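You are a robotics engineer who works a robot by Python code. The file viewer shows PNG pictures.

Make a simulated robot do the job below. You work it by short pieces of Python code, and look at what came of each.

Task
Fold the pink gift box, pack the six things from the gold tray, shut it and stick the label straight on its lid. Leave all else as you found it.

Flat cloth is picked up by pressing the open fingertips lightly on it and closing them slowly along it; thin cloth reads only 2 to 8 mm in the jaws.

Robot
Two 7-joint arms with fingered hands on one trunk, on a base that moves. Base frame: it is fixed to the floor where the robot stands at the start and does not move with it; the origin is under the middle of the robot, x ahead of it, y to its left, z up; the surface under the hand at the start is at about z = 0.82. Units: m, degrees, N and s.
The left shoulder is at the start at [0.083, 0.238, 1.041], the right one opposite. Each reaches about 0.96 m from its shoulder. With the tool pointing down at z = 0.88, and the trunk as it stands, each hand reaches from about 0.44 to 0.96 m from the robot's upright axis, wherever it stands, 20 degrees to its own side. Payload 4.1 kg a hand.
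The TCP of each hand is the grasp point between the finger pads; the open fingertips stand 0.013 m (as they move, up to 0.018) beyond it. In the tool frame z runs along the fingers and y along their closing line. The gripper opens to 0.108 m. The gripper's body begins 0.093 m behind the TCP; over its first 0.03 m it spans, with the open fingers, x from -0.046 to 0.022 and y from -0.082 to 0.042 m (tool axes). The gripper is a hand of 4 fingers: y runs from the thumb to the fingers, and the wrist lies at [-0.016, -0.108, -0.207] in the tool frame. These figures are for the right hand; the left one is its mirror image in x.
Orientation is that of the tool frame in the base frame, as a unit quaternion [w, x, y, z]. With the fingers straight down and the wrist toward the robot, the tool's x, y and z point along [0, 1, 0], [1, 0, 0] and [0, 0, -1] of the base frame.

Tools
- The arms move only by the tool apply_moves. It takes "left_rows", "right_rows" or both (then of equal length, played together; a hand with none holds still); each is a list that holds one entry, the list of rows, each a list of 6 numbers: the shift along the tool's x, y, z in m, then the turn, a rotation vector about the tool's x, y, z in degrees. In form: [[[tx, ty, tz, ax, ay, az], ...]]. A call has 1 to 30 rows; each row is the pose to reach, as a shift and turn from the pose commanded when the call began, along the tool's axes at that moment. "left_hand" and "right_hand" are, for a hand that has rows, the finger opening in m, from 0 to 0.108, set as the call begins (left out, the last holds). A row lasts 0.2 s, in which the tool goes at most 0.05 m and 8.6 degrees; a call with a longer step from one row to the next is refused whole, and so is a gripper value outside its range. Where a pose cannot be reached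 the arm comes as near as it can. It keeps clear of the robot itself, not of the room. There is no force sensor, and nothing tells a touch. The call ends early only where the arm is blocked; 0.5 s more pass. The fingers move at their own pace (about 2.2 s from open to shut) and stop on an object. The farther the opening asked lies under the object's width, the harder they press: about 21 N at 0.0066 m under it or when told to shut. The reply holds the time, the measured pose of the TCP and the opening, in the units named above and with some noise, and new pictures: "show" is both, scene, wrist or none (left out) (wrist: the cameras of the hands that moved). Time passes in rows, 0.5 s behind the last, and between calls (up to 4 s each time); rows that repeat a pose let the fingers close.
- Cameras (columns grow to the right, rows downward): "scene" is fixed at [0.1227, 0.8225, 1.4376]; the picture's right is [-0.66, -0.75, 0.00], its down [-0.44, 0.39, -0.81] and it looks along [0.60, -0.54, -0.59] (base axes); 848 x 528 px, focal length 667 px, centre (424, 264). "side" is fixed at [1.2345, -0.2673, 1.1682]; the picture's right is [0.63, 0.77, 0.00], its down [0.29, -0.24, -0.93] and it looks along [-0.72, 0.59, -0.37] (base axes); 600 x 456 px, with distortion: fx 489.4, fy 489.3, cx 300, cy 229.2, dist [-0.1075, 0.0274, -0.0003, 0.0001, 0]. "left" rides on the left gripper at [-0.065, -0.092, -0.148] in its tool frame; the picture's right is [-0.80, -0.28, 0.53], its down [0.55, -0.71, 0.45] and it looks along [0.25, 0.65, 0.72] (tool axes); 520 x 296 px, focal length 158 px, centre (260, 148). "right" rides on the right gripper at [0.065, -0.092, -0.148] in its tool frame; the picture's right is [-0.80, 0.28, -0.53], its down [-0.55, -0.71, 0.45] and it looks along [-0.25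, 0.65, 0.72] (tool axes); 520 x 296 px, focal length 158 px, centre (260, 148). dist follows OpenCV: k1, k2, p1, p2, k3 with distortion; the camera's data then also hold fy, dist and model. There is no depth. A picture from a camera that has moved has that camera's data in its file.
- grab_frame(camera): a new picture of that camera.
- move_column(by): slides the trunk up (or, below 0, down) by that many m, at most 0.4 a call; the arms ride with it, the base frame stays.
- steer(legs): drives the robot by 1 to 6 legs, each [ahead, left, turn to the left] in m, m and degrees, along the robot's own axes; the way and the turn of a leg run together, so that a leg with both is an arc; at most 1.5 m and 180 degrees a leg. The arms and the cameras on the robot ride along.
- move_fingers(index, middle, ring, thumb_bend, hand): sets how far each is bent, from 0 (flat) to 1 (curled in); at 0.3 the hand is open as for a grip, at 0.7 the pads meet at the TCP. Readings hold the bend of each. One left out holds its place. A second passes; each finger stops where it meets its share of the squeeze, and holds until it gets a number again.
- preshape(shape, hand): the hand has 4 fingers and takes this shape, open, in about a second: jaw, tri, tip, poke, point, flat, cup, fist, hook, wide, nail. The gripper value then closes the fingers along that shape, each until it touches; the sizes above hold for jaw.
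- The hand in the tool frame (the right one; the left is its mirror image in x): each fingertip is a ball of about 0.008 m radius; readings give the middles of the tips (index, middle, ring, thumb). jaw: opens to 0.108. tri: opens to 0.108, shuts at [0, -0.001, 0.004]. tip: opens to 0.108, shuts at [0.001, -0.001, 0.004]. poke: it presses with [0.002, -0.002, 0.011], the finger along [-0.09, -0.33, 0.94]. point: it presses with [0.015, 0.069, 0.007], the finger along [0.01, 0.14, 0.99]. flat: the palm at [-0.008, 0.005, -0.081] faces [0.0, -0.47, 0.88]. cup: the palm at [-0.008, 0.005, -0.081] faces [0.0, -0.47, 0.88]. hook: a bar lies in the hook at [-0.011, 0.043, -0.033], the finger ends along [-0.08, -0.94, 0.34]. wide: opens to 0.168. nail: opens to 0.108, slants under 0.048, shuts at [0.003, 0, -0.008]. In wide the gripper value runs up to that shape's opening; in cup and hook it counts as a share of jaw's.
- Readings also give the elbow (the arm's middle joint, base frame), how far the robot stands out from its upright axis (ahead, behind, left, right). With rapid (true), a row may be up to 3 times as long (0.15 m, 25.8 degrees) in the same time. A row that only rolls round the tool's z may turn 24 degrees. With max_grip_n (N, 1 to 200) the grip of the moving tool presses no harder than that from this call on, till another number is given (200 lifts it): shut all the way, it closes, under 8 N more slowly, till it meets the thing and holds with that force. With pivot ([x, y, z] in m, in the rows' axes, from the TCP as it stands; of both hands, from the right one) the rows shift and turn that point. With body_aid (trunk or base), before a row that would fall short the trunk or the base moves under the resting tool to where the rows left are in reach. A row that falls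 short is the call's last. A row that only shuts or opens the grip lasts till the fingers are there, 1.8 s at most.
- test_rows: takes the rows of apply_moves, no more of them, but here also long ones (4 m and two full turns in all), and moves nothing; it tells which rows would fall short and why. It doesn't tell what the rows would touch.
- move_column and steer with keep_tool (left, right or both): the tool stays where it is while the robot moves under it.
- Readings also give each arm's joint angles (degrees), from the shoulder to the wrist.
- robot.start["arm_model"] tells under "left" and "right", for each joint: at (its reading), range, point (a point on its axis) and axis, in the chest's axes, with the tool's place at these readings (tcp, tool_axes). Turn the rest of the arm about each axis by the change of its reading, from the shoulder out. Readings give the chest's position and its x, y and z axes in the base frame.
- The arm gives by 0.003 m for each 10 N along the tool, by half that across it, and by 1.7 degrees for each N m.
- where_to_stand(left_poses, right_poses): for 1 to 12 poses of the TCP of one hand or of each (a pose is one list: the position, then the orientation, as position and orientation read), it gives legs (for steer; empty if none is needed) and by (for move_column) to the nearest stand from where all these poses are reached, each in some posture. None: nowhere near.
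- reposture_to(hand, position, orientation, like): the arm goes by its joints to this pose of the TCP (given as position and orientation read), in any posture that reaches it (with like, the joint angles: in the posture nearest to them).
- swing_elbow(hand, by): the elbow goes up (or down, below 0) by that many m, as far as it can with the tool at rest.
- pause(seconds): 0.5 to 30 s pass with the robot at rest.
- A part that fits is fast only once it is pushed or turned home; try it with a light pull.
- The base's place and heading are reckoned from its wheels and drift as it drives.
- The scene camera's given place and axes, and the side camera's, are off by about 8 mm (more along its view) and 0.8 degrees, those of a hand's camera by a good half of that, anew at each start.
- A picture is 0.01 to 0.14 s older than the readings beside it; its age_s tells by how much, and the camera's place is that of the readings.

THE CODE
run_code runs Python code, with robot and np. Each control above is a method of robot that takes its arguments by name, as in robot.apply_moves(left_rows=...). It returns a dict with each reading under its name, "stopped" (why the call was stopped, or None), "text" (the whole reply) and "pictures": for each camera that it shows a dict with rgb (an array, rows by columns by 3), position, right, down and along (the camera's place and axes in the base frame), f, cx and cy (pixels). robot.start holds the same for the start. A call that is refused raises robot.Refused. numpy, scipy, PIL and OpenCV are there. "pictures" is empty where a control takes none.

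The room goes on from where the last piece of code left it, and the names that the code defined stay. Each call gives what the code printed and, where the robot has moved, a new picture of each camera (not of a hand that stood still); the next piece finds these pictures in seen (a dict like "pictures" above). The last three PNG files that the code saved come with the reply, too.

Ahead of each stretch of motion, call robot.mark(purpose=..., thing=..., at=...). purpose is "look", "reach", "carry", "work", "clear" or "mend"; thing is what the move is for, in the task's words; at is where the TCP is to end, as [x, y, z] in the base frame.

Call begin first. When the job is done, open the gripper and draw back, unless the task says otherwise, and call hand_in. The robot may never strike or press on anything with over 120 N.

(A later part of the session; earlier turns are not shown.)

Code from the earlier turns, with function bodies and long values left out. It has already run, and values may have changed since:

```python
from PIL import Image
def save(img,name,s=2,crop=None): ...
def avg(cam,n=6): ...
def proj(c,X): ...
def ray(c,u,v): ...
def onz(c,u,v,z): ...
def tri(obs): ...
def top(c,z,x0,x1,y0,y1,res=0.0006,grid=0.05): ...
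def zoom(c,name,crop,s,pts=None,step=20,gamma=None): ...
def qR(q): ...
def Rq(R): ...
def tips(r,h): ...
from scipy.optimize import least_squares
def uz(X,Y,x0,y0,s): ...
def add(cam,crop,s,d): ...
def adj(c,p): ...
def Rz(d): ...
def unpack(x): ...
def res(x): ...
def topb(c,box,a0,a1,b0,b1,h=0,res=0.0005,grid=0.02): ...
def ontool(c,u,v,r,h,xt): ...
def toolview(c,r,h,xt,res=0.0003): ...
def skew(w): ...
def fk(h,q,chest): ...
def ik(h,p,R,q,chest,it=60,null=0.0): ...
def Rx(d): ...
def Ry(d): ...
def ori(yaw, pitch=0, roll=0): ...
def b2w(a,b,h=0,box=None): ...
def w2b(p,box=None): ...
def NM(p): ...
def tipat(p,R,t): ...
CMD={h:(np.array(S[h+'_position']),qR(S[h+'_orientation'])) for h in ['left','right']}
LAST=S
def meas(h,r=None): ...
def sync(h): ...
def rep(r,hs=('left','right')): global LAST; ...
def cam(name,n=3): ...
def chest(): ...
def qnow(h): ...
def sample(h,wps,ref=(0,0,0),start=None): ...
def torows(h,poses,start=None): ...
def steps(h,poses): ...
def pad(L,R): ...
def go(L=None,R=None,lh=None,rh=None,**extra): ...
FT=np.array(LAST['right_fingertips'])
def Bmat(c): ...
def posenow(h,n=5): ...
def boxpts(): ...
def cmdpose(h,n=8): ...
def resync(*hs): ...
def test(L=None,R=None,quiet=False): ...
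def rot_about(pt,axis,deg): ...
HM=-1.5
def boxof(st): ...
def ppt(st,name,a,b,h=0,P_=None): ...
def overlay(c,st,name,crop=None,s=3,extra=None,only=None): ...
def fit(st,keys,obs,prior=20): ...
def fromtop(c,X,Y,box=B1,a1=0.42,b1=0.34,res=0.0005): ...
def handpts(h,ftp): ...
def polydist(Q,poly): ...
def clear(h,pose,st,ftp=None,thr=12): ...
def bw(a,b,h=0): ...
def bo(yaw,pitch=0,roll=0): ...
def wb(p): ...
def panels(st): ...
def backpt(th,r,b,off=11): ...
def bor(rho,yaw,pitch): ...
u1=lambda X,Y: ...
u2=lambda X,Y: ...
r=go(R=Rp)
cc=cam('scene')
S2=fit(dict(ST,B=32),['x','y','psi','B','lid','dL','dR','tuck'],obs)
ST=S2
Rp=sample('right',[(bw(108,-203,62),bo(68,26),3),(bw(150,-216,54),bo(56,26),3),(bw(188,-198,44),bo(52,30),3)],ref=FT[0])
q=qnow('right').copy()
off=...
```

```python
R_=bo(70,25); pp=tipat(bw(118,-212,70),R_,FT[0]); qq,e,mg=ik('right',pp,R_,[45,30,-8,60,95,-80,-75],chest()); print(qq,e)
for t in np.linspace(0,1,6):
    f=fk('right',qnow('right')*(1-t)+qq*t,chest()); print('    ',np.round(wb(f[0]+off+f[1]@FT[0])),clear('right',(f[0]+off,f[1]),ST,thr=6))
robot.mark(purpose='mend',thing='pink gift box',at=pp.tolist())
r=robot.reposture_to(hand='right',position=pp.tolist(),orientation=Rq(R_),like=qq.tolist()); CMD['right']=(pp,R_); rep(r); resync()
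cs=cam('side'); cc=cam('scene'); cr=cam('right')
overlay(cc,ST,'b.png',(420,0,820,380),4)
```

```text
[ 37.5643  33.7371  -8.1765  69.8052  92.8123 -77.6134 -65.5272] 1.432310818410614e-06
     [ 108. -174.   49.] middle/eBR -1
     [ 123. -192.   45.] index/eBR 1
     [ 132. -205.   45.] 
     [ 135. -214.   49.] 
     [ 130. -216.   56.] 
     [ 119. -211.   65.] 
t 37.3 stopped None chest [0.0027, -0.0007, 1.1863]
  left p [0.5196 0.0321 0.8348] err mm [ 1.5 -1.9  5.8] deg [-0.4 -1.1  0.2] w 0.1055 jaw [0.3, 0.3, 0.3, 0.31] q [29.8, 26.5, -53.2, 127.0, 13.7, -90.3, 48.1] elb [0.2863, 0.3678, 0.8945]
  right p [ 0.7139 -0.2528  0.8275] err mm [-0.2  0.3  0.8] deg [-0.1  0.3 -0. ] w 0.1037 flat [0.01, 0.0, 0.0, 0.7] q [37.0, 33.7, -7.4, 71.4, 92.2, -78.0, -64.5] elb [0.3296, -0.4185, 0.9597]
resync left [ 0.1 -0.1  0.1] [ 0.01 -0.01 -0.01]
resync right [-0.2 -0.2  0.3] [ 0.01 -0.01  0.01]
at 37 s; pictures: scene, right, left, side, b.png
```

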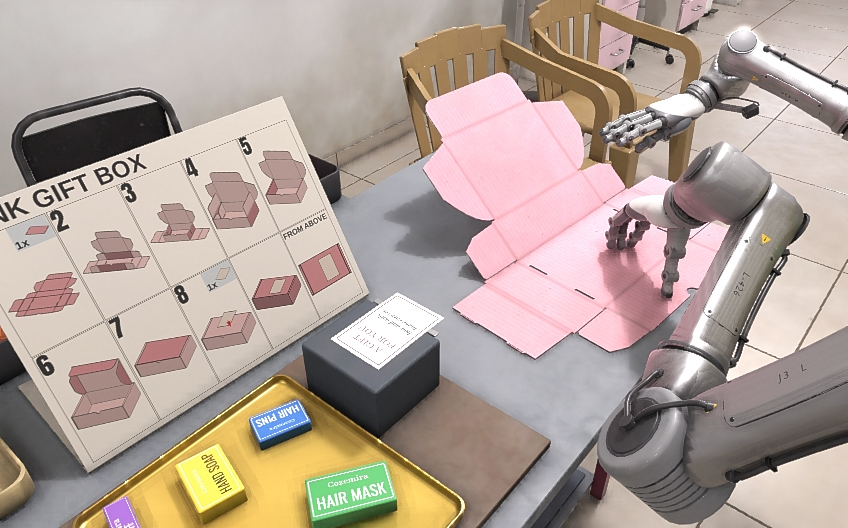

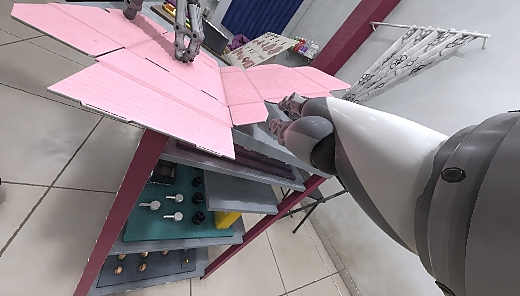

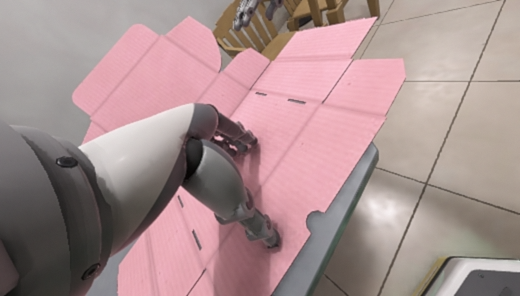

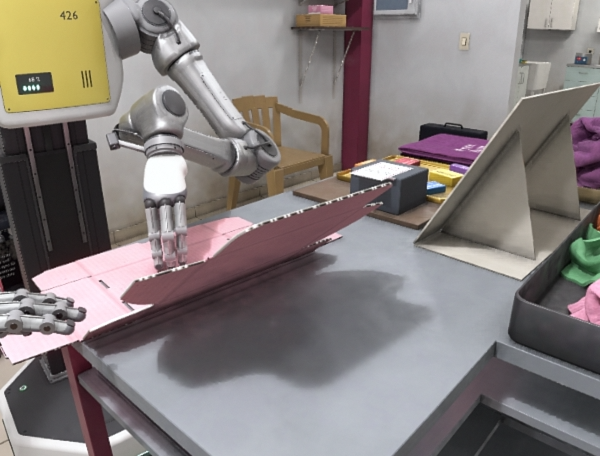

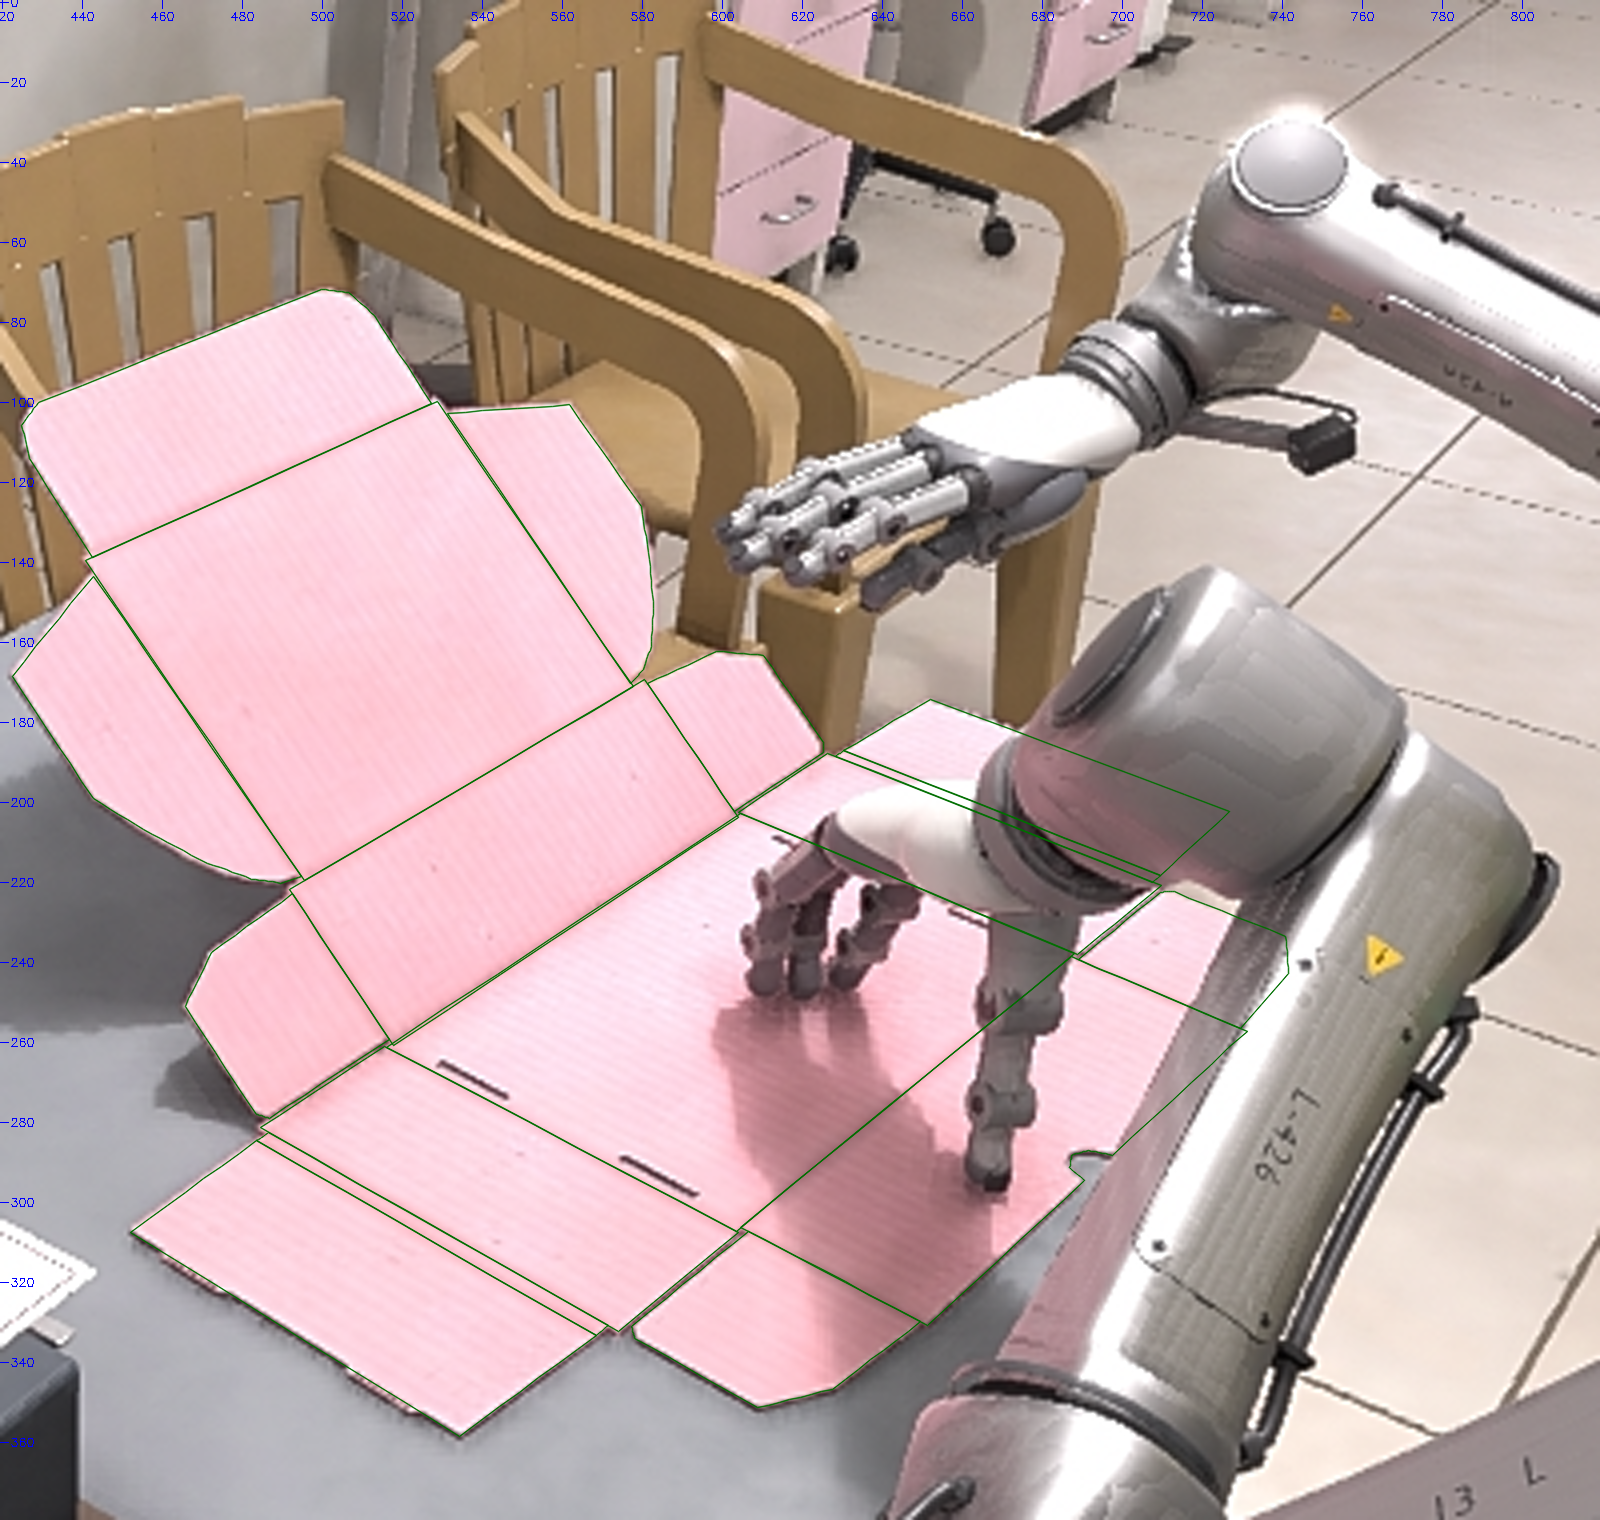

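```python
def qtrace(h,poses):
    q=qnow(h); out=[]
    for ps in poses:
        q,e,mg=ik(h,*ps,q,chest()); out.append(np.r_[q,e*1000])
    return np.array(out)
def chk(h,poses,stf=None,ref=None,thr=6,ftp=None,every=1):
    Q=qtrace(h,poses); ftp_=np.array(ftp if ftp is not None else LAST[h+'_fingertips']); ref=ftp_[0] if ref is None else ref
    for i,ps in enumerate(poses):
        if i%every and i!=len(poses)-1: continue
        t=wb(ps[0]+ps[1]@ref); st=ST if stf is None else (stf(i,t) if callable(stf) else stf)
        print(i,np.round(t).astype(int),clear(h,ps,st,ftp_,thr),'| q',np.round(Q[i,:7]).astype(int),'ERR' if Q[i,7]>1 else '')
def bor(rho,yaw,pitch,sig=0): return Rz(ST['psi'])@Rx(-sig)@Ry(-rho)@ori(yaw,pitch)
LT=np.array(LAST['left_fingertips'])
pl=bw(-4,226,0); pl[2]=0.8295
p0=CMD['left'][0]
Lp=sample('left',[(p0+[0,0.005,0.02],CMD['left'][1],2),(pl+[-0.005,-0.015,0.022],bo(-8,1),6),(pl,bo(-8,1),3)])
Ra=sample('right',[(bw(165,-212,52),bo(56,26),4),(bw(192,-175,50),bo(56,30),3),(backpt(38,142,-108,16),bor(14,62,36),4)],ref=FT[0])
plan=[(60,130,-96,26,74,40,0,3),(90,125,-94,42,84,42,0,4),(120,125,-92,52,88,42,10,4),(147,125,-92,58,88,42,20,4)]
Rb=sample('right',[(backpt(th,r_,b),bor(rho,yw,pt,sg),n) for th,r_,b,rho,yw,pt,sg,n in plan],ref=FT[0],start=Ra[-1])
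def stB(i,t):
    rr=np.hypot(t[0]-79,t[2]-HM); th=np.degrees(np.arctan2(t[2]-HM,t[0]-79)+np.arcsin(11/rr)); return dict(ST,B=max(th,40),lid=0)
chk('right',Ra+Rb,stB); chk('left',Lp,every=3)
for B_ in [110,130,150]: print(B_,clear('left',Lp[-1],dict(ST,B=B_,lid=8),thr=25))
test(Lp,Ra+Rb)
```

```text
0 [ 132 -212   65]  | q [ 37  32  -7  70  90 -75 -64] 
1 [ 144 -212   60]  | q [ 36  32  -7  71  88 -71 -62] 
2 [ 155 -212   56]  | q [ 35  31  -8  72  86 -68 -59] 
3 [ 166 -211   53]  | q [ 34  30  -8  74  83 -65 -56] 
4 [ 176 -204   52]  | q [ 36  29  -8  70  84 -64 -59] 
5 [ 186 -190   52]  | q [ 37  27  -8  68  85 -63 -60] 
6 [ 193 -174   52]  | q [ 38  26  -8  66  85 -61 -61] 
7 [ 195 -159   53]  | q [ 39  24  -7  63  87 -61 -69] 
8 [ 198 -143   59]  | q [ 40  22  -5  60  90 -60 -76] 
9 [ 199 -126   66] index/dR 2 | q [ 42  20  -4  57  92 -60 -83] 
10 [ 201 -107   75] index/dR -5, middle/dR 0, cam/iR 5 | q [ 44  18  -3  53  95 -61 -90] 
11 [ 185 -102   88] index/lid -3, index/dR -11, middle/dR -6 | q [ 44  18  -2  52  97 -65 -96] 
12 [169 -97  99] index/lid -3, index/dR -10, middle/dR -3 | q [  46   18   -1   51   99  -69 -101] 
13 [153 -95 107] index/lid -3, index/dR -8, middle/dR 1 | q [  47   19    0   49  101  -73 -107] 
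14 [137 -94 114] index/lid -2, index/dR -7, middle/dR 3 | q [  46   19    0   53  102  -75 -109] 
15 [121 -94 119] index/lid -2, index/dR -6, middle/dR 5 | q [  45   19    0   56  102  -76 -111] 
16 [105 -94 123] index/lid -2, index/dR -4 | q [  44   20    0   59  103  -78 -114] 
17 [ 89 -93 125] index/lid -1, index/dR -3 | q [  43   20    0   62  103  -80 -116] 
18 [ 72 -93 124] index/lid -1, index/dR -2 | q [  40   21   -2   69  102  -79 -115] 
19 [ 55 -92 121] index/lid 0, index/dR -1 | q [  38   22   -3   75  100  -79 -114] 
20 [ 39 -91 117] index/lid 0, index/dR 0 | q [  36   24   -4   80   98  -79 -113] 
21 [ 25 -91 113] index/lid 1, index/dR 2 | q [  35   25   -5   85   96  -79 -112] 
22 [ 12 -91 107] index/lid 1, index/dR 3 | q [  33   25   -6   89   95  -78 -111] 
23 [  0 -91  99] index/lid 2, index/dR 4 | q [  32   26   -7   93   93  -78 -111] 
24 [-11 -91  88] index/lid 1, index/dR 5 | q [  30   27   -8   96   91  -78 -111] 
25 [-21 -91  76] index/lid 2 | q [  29   27   -9   99   89  -78 -111] 
0 [-27 -30  15]  | q [ 31  27 -52 127  16 -92  48] 
3 [-7 32 24]  | q [ 28  32 -47 129  17 -92  49] 
6 [ 41 171  25]  | q [ 22  43 -34 127  24 -85  47] 
9 [ 54 207  14] index/iL 6, middle/iL 6, thumb/iL 5 | q [ 20  45 -32 125  23 -82  47] 
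10 [ 55 209   4] index/table -1, middle/table -1, ring/table 3, thumb/table -2, index/oL 4, index/sL -2, index/iL -4, middle/iL -4, ring/iL 0, thumb/iL -5 | q [ 19  45 -32 123  23 -80  47] 
110 index/table -1, middle/table -1, ring/table 3, thumb/table -2, index/eBL 11, middle/eBL 21, index/oL 4, middle/oL 23, index/sL -2, middle/sL 16, index/iL -4, middle/iL -4, ring/iL 0, thumb/iL -5
130 index/table -1, middle/table -1, ring/table 3, thumb/table -2, index/eBL 2, middle/eBL 22, index/oL 4, middle/oL 23, index/sL -2, middle/sL 16, index/iL -4, middle/iL -4, ring/iL 0, thumb/iL -5
150 index/table -1, middle/table -1, ring/table 3, thumb/table -2, index/eBL 4, middle/eBL 23, index/oL 4, middle/oL 23, index/sL -2, middle/sL 16, index/iL -4, middle/iL -4, ring/iL 0, thumb/iL -5
left 26 [0.049 3.258]
right 26 [0.023 6.141]
every row is in reach
at 37 s; pictures: scene, side
```

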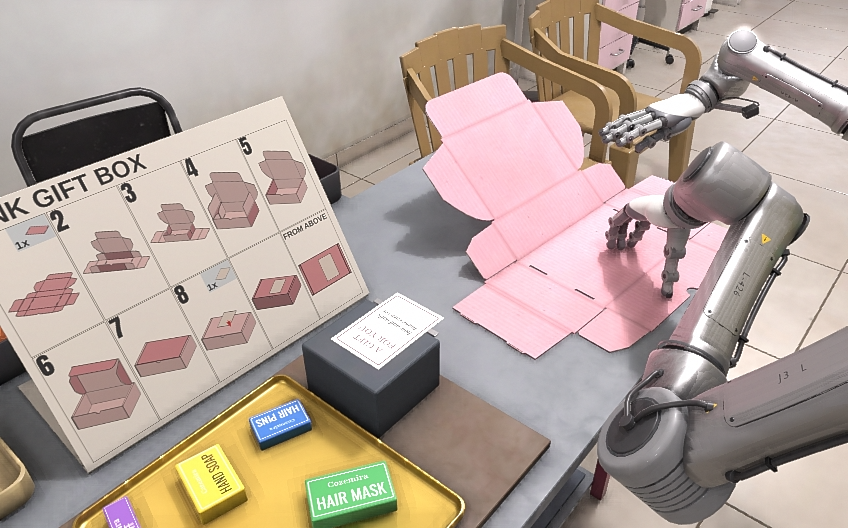

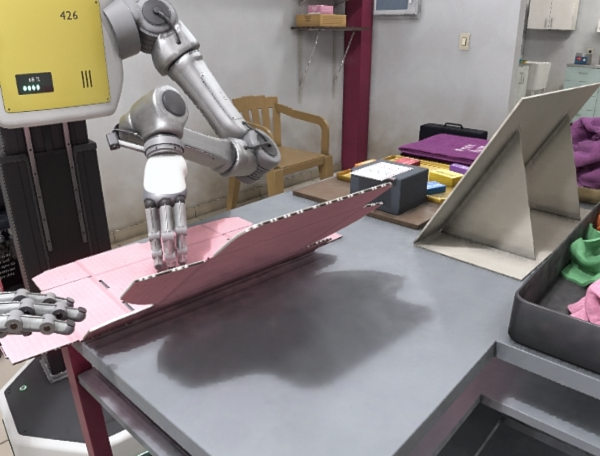

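```python
pl=bw(-4,232,0); pl[2]=0.8295
Lp=sample('left',[(p0+[0,0.005,0.02],CMD['left'][1],2),(pl+[-0.005,-0.015,0.022],bo(-8,1),7),(pl,bo(-8,1),3)])
Ra=sample('right',[(bw(165,-212,52),bo(56,26),4),(bw(192,-175,50),bo(58,30),4),(backpt(36,142,-112,16),bor(16,64,35),4)],ref=FT[0])
plan=[(60,130,-99,28,78,40,0,3),(90,125,-94,44,86,42,0,4),(120,125,-92,52,88,42,10,4),(147,125,-92,58,88,42,20,4)]
Rb=sample('right',[(backpt(th,r_,b),bor(rho,yw,pt,sg),n) for th,r_,b,rho,yw,pt,sg,n in plan],ref=FT[0],start=Ra[-1])
print(qtrace('right',Ra+Rb)[:,3].min()); assert test(Lp,Ra+Rb)
robot.mark(purpose='reach',thing='pink gift box',at=Ra[-1][0].tolist())
r=go(Lp,Ra)
robot.mark(purpose='work',thing='pink gift box',at=Rb[-1][0].tolist())
r=go(R=Rb); print(wb(tips(r,'right')))
cs=cam('side'); cc=cam('scene'); cl=cam('left')
ST.update(B=143,lid=8)
overlay(cs,ST,'a.png',(0,100,400,400),4); overlay(cl,ST,'b.png',(200,0,520,296),4)
```

```text
38.25607485422577
left 27 [0.043 2.792]
right 27 [0.023 6.694]
every row is in reach
t 40.3 stopped None chest [0.0042, -0.0016, 1.1851]
  left p [0.5764 0.2646 0.8345] err mm [-0.9 -0.7  5. ] deg [ 0.  -0.6  0.2] w 0.1045 jaw [0.3, 0.31, 0.3, 0.31] q [17.9, 45.0, -31.0, 125.2, 22.3, -80.8, 46.4] elb [0.2059, 0.4944, 0.929]
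  right p [ 0.8125 -0.1333  0.8104] err mm [0.  0.2 0. ] deg [-0.   0.2 -0.1] w 0.1037 flat [0.01, 0.0, 0.0, 0.7] q [45.5, 18.4, -1.5, 49.7, 94.9, -63.4, -93.7] elb [0.3804, -0.3176, 0.9584]
t 43.9 stopped None chest [0.0028, -0.0007, 1.1875]
  right p [ 0.6643 -0.1213  0.8847] err mm [-0.3  1.5  0.2] deg [ 0.5  0.6 -0.1] w 0.0 flat [0.0, 0.0, 0.0, 0.7] q [28.7, 27.2, -8.6, 99.6, 89.0, -78.1, -110.3] elb [0.2897, -0.3905, 0.908]
[[ -20.1547  -89.772    80.0266]
 [  -9.6782  -73.0718   95.6838]
 [   4.8716  -76.5021  116.5736]
 [   3.9041 -132.283    72.989 ]]
at 44 s; pictures: scene, right, left, side, a.png, b.png
```

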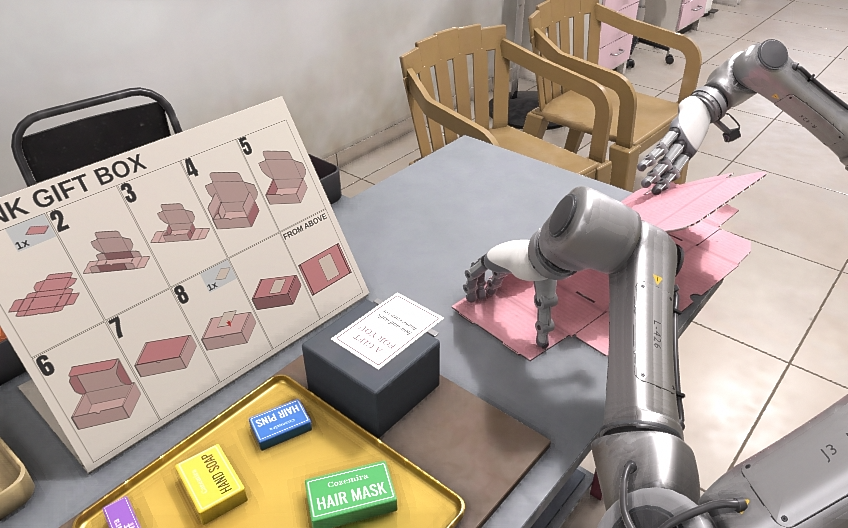

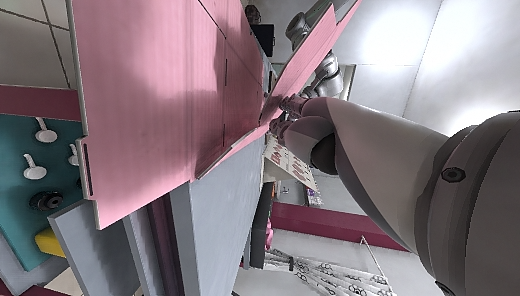

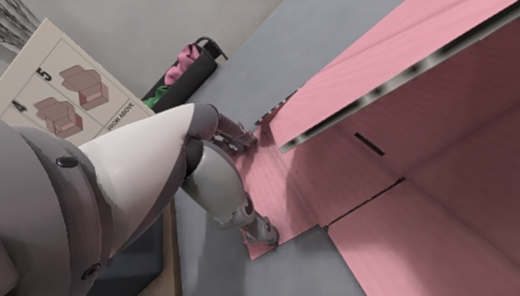

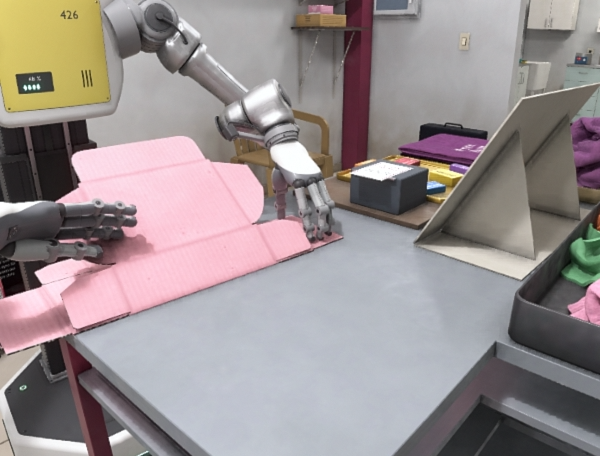

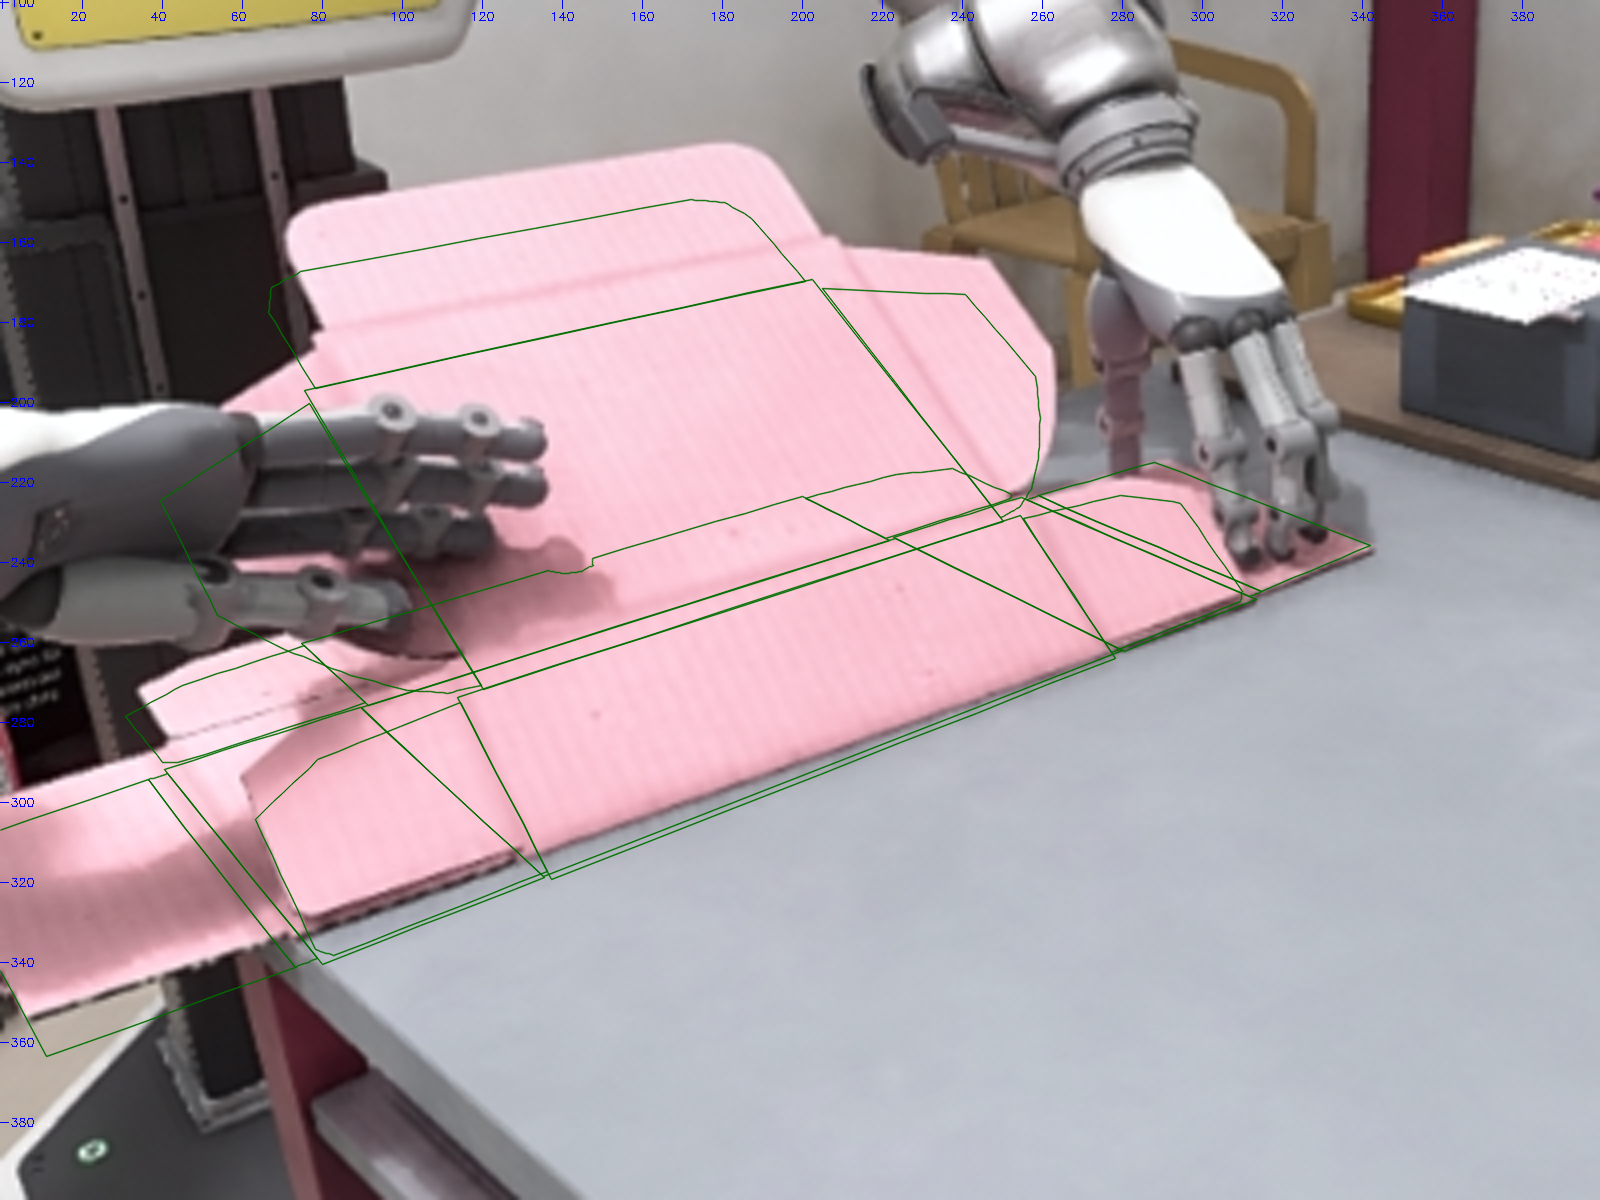

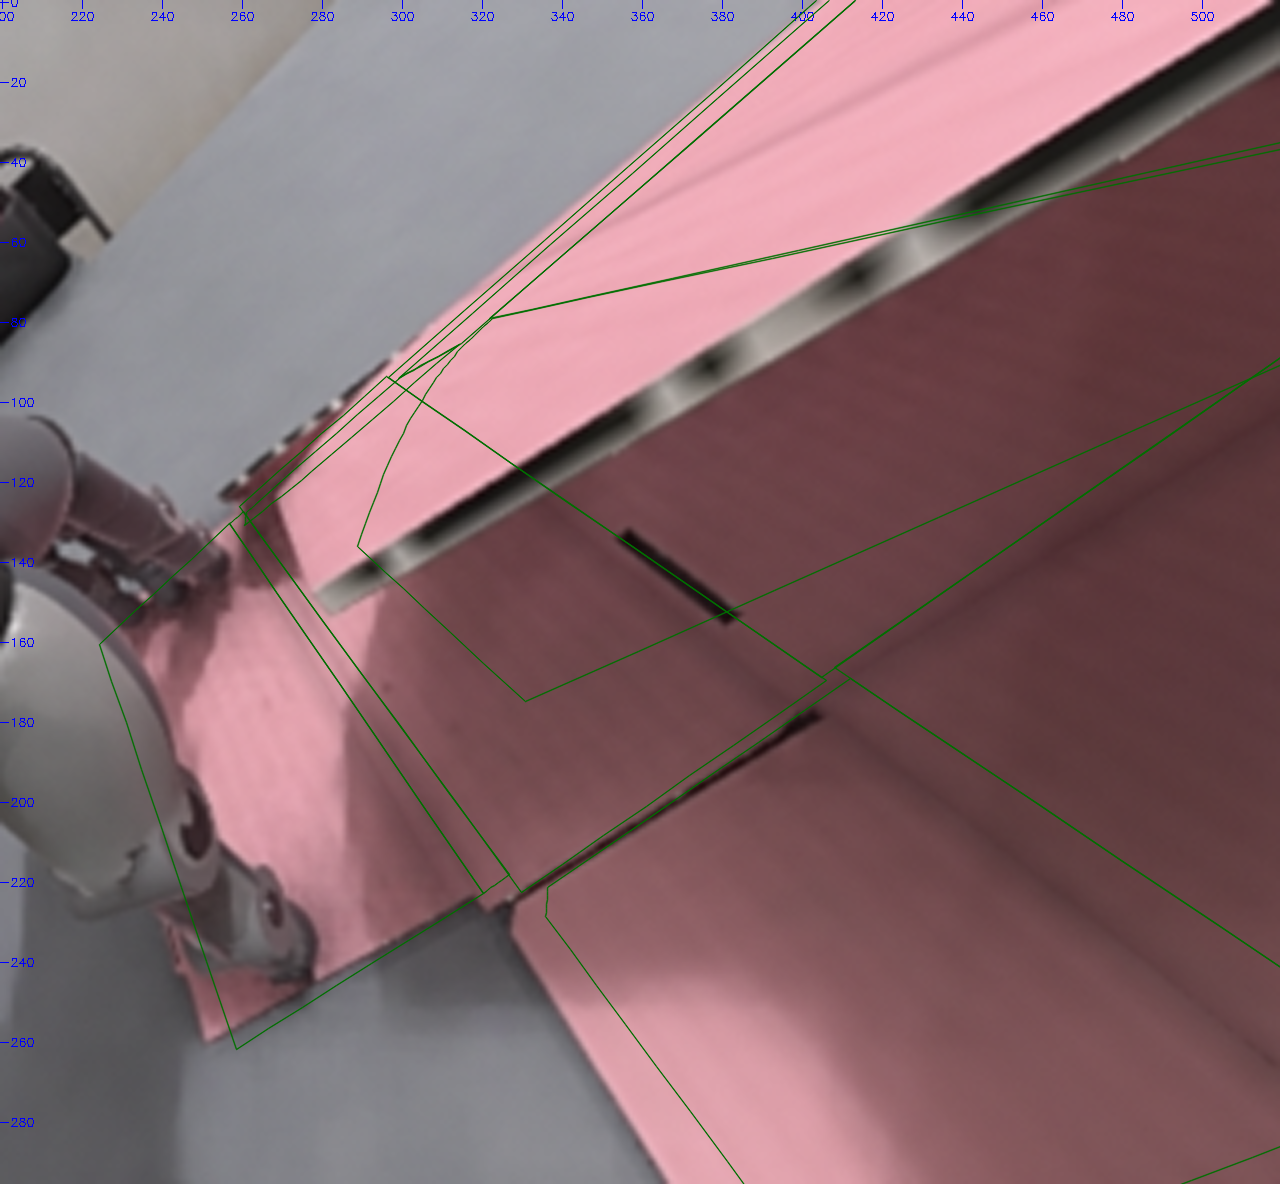

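```python
def fit(st,keys,obs,prior=20):
    sc=np.array([0.001 if k in 'xy' else 1 for k in keys])
    def f(d):
        s2=dict(st); s2.update({k:st[k]+v for k,v in zip(keys,d*sc)}); P_=panels(s2)
        return np.r_[np.concatenate([proj(o[0],ppt(s2,o[1],o[2],o[3],o[5] if len(o)>5 else 0,P_))-o[4] for o in obs]),d/prior/5]
    s_=least_squares(f,np.zeros(len(keys))); s2=dict(st); s2.update({k:float(st[k]+v) for k,v in zip(keys,s_.x*sc)})
    print({k:round(s2[k],4) for k in keys},'res',np.round(s_.fun[:2*len(obs)],1)); return s2
u1=lambda X,Y:uz(X,Y,0,100,4); u3=lambda X,Y:uz(X,Y,200,0,4)
obs=[(cs,'lid',307,-112,u1(313,335),-3),(cs,'lid',307,112,u1(838,237),-3),(cs,'dL',276.7,175.6,u1(987,260),-3),(cs,'eBR',134,-195,u1(241,778),-3),(cs,'iL',73,274,u1(1373,548)),(cs,'iR',73,-274,u1(28,1016)),(cs,'eFR',-134,-195,u1(137,691)),(cs,'B',152,-112,u1(455,657),-3),
(cl,'base',-81,121,u3(820,712)),(cl,'iL',-73.5,274,u3(205,1041)),(cl,'base',-25.9,116.7,u3(622,535)),(cl,'base',-58.4,116.7,u3(735,620)),(cl,'dL',276.7,175.6,u3(333,614))]
ST=fit(ST,['x','y','psi','B','lid'],obs)
t=wb(tips(LAST,'right'))[0]; print(t,stB(0,t)['B'])
Ra=sample('right',[(backpt(156,120,-92),bor(58,88,42,26),3)],ref=FT[0])
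plan=[(125,125,-92,52,88,42,12,3),(95,125,-94,44,84,42,3,3),(68,128,-98,32,78,40,0,3)]
Rb=sample('right',[(backpt(th,r_,b),bor(rho,yw,pt,sg),n) for th,r_,b,rho,yw,pt,sg,n in plan],ref=FT[0],start=Ra[-1])
chk('right',Ra+Rb,stB,thr=8); test(R=Ra+Rb)
```

```text
{'x': 0.5849, 'y': 0.0366, 'psi': 0.1152, 'B': 138.0082, 'lid': 8.2147} res [ 0.8 -0.3 -0.4 -0.1  1.1  0.2 -0.6  0.8  1.   0.3 -1.4 -0.1  0.7 -0.6  3.6  0.5  0.1  0.1  0.4 -0.3  0.9 -0.5  0.9  0.1  0.   0.1]
[ -5.0289 -93.4186  80.0266] 141.25703627994164
0 [-11 -94  73] index/lid 1, index/dR 5 | q [  28   27  -10  101   86  -77 -109] 
1 [-20 -92  65] index/lid 2, index/dR 7 | q [  26   28  -11  105   83  -77 -106] 
2 [-27 -91  60] index/lid 2, index/dR 8 | q [  25   28  -12  107   80  -76 -104] 
3 [-14 -91  81] index/lid 1, index/dR 6 | q [  27   28  -10  104   84  -76 -104] 
4 [  0 -91  98] index/lid 1, index/dR 3 | q [  28   27   -8  101   88  -76 -104] 
5 [ 16 -92 110] index/lid 1, index/dR 1 | q [  29   25   -6   96   92  -76 -106] 
6 [ 36 -92 118] index/lid 0, index/dR 0, palm/dR 6 | q [  31   24   -4   91   94  -75 -107] 
7 [ 58 -93 124] index/lid -1, index/dR -3, palm/dR 4 | q [  33   23   -3   85   97  -75 -108] 
8 [ 79 -94 127] index/lid -2, index/dR -5, palm/dR 5 | q [  35   21   -1   78   99  -75 -109] 
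9 [ 99 -95 126] index/lid -2, index/dR -6, middle/dR 7, palm/dR 6 | q [  37   21   -1   74   99  -74 -108] 
10 [119 -97 122] index/lid -3, index/dR -8, middle/dR 4, palm/dR 7 | q [  38   20    0   69   99  -73 -106] 
11 [138 -98 116] index/lid -3, middle/lid 7, index/dR -8, middle/dR 2 | q [  40   19    0   64   99  -72 -105] 
right 12 [0.019 5.075]
every row is in reach
at 44 s; pictures: scene, side
```

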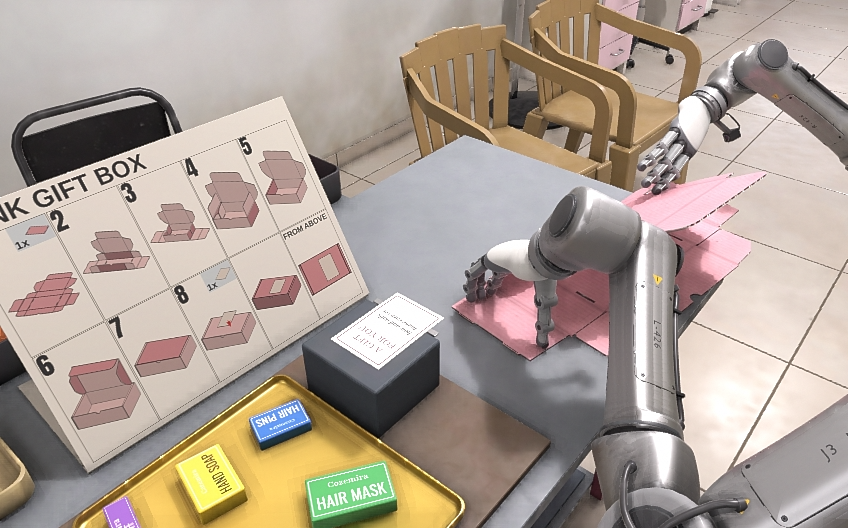

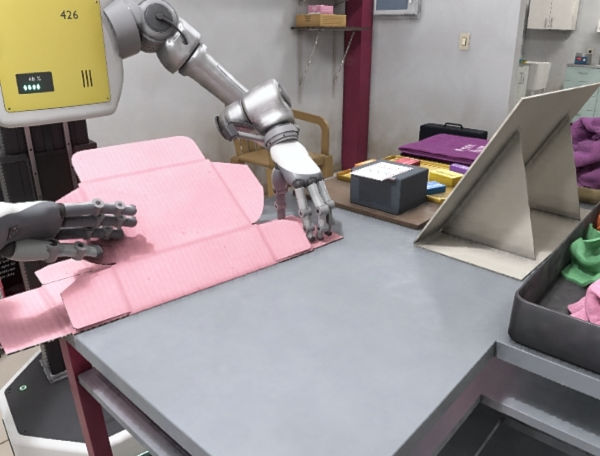

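```python
robot.mark(purpose='work',thing='pink gift box',at=Ra[-1][0].tolist())
r=go(R=Ra); cs1=cam('side',2)
robot.mark(purpose='clear',thing='pink gift box',at=Rb[-1][0].tolist())
r=go(R=Rb); print(wb(tips(r,'right')))
cs=cam('side'); cc=cam('scene'); cr=cam('right'); cl=cam('left')
a=overlay(cs1,dict(ST,B=152,lid=9),None,(0,40,400,400),2)
ST.update(B=85,lid=0)
overlay(cs,ST,'a.png',(0,40,400,400),4); overlay(cr,ST,'b.png',(100,0,420,220),4); Image.fromarray(a).save('c.png')
```

```text
t 45.5 stopped None chest [0.0025, -0.0008, 1.1875]
  right p [ 0.64   -0.1254  0.8762] err mm [ 0.7 -0.4  2.9] deg [ 1.   0.9 -0.1] w 0.1038 flat [0.0, 0.0, 0.0, 0.7] q [25.3, 28.6, -11.4, 108.0, 81.5, -76.8, -102.8] elb [0.2687, -0.4009, 0.8943]
t 48.8 stopped None chest [0.0033, -0.0006, 1.1875]
  right p [ 0.7678 -0.1247  0.8629] err mm [ 0.2 -0.3 -0.8] deg [0.3 0.2 0.1] w 0.0 flat [0.0, 0.0, 0.0, 0.7] q [39.2, 19.7, 0.5, 65.5, 99.8, -72.2, -104.4] elb [0.3505, -0.3348, 0.9352]
[[ 136.6156  -98.3532  113.2163]
 [ 157.9059  -92.8764  129.6095]
 [ 177.0655 -107.0924  139.1315]
 [ 144.5359 -136.5629   83.5853]]
at 49 s; pictures: scene, right, side, a.png, b.png, c.png
```

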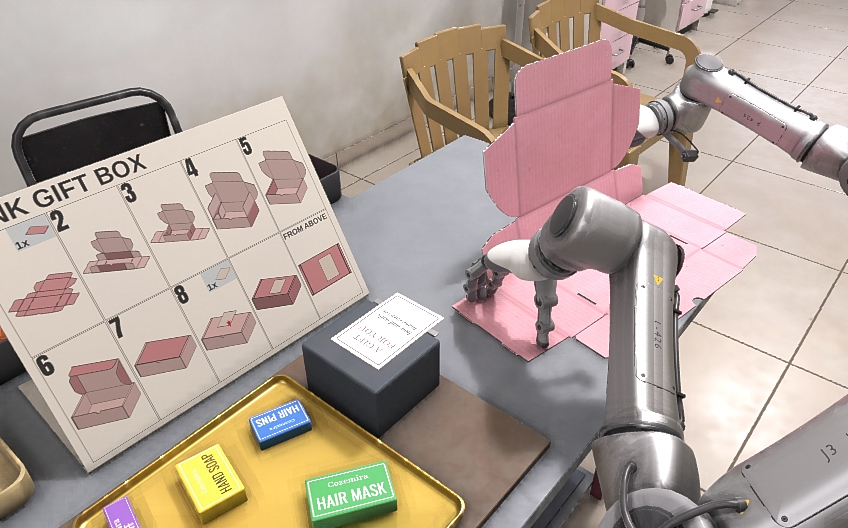

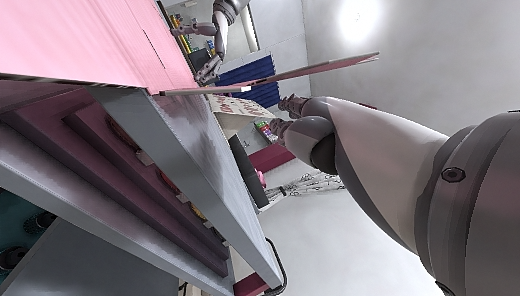

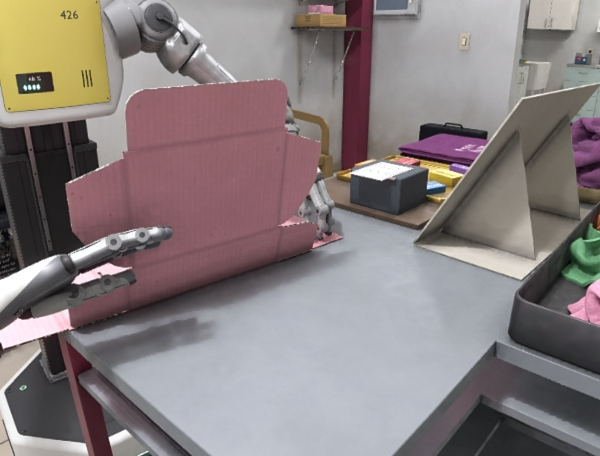

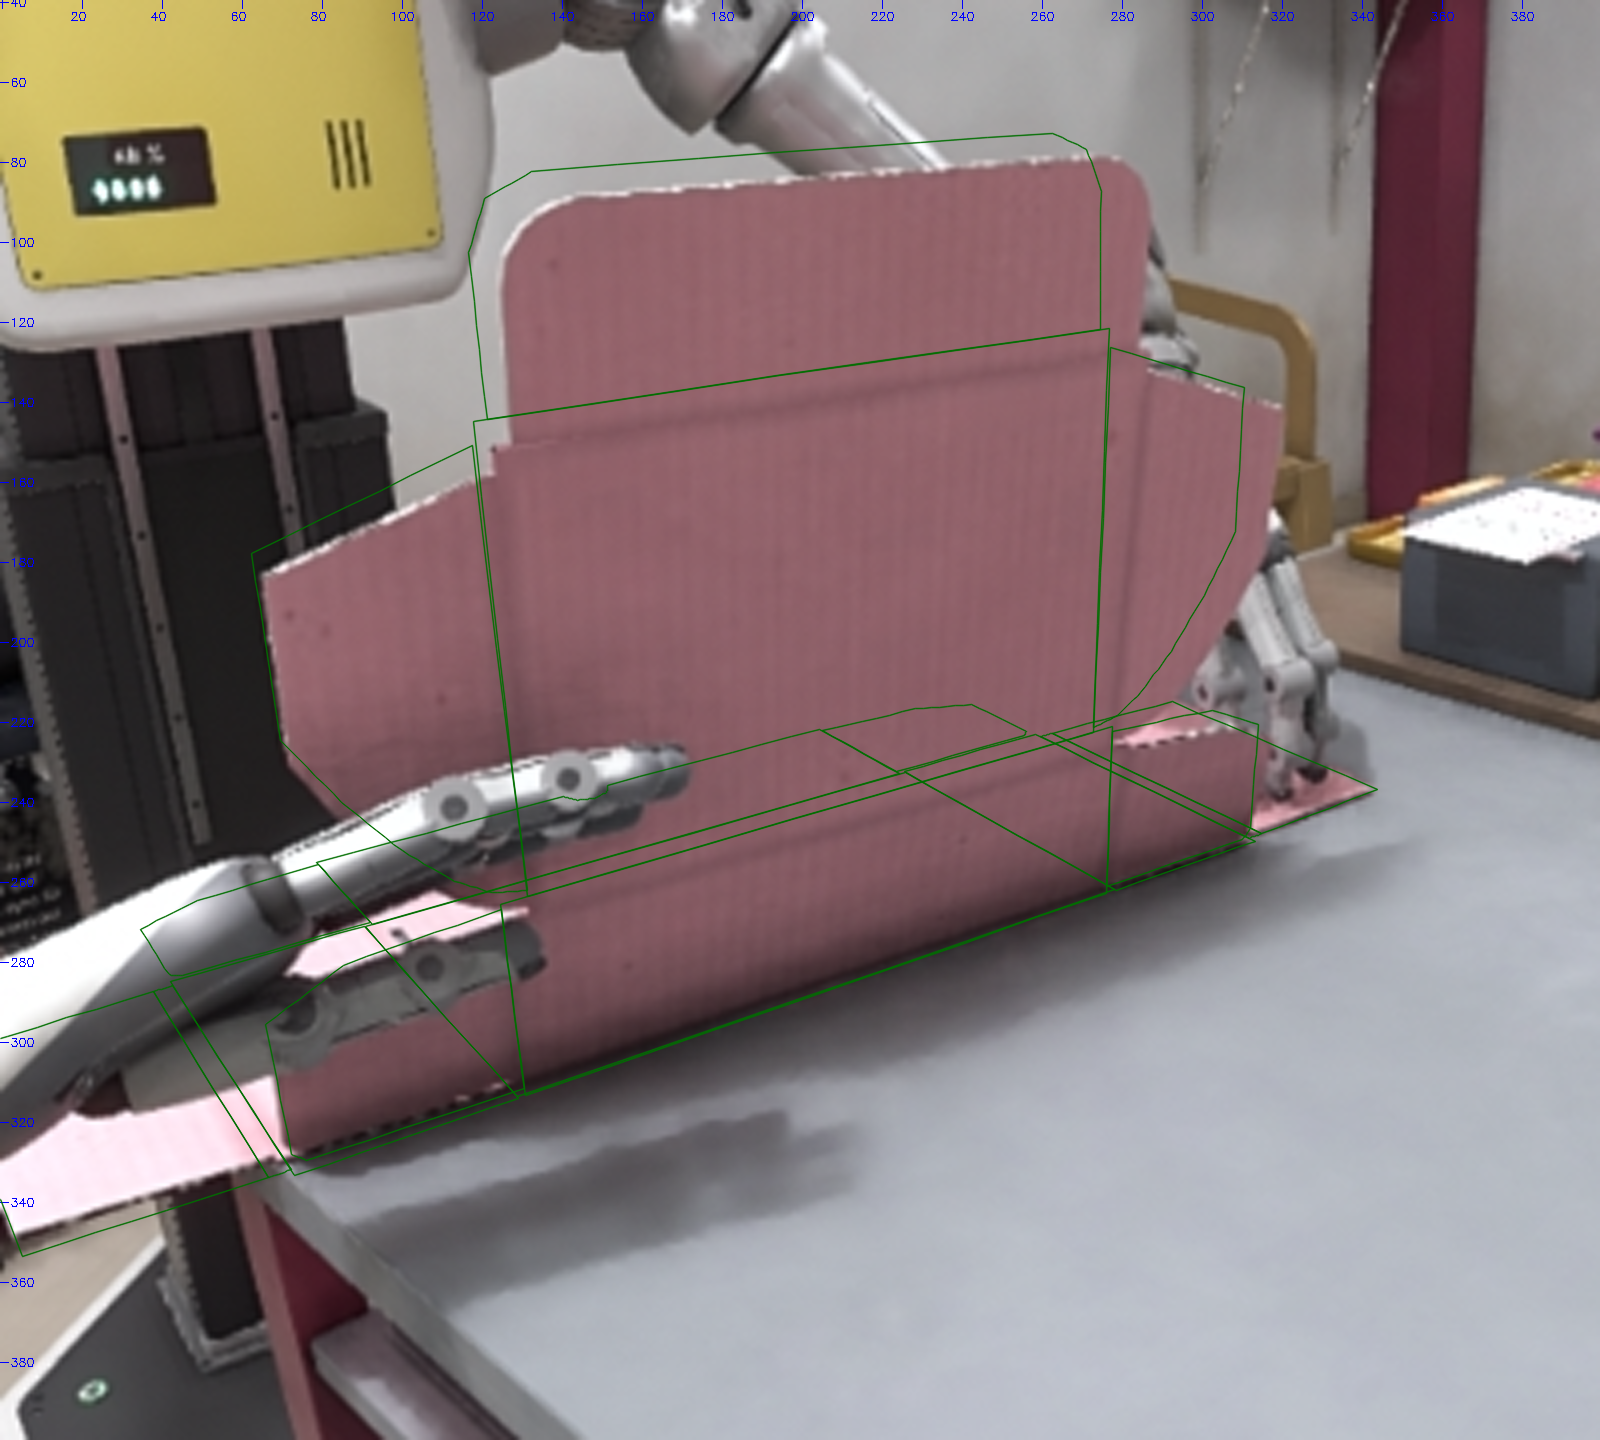

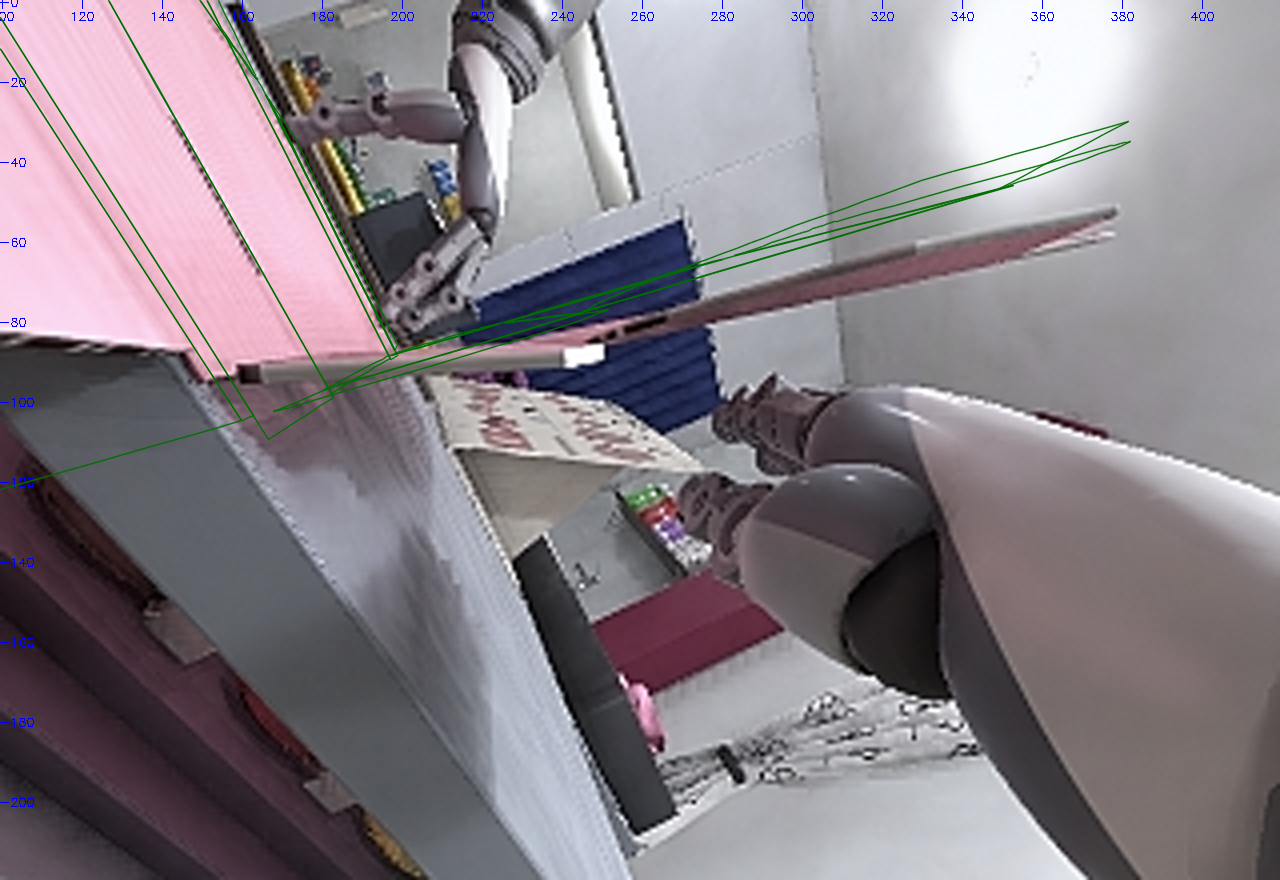

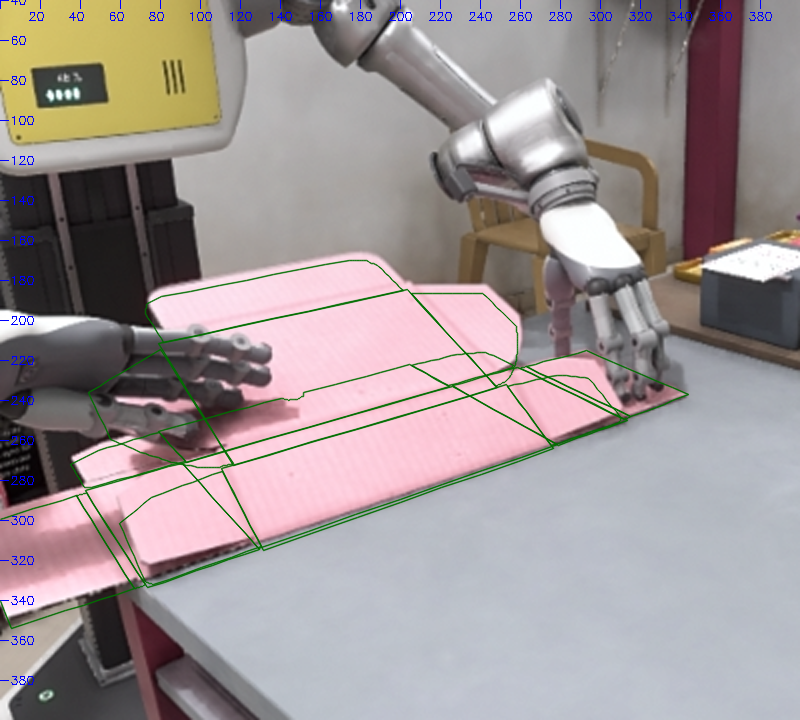

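```python
u1=lambda X,Y:uz(X,Y,0,40,4)
zoom(cc,'a.png',(430,20,780,380),4)
```

```text
at 49 s; pictures: a.png
```

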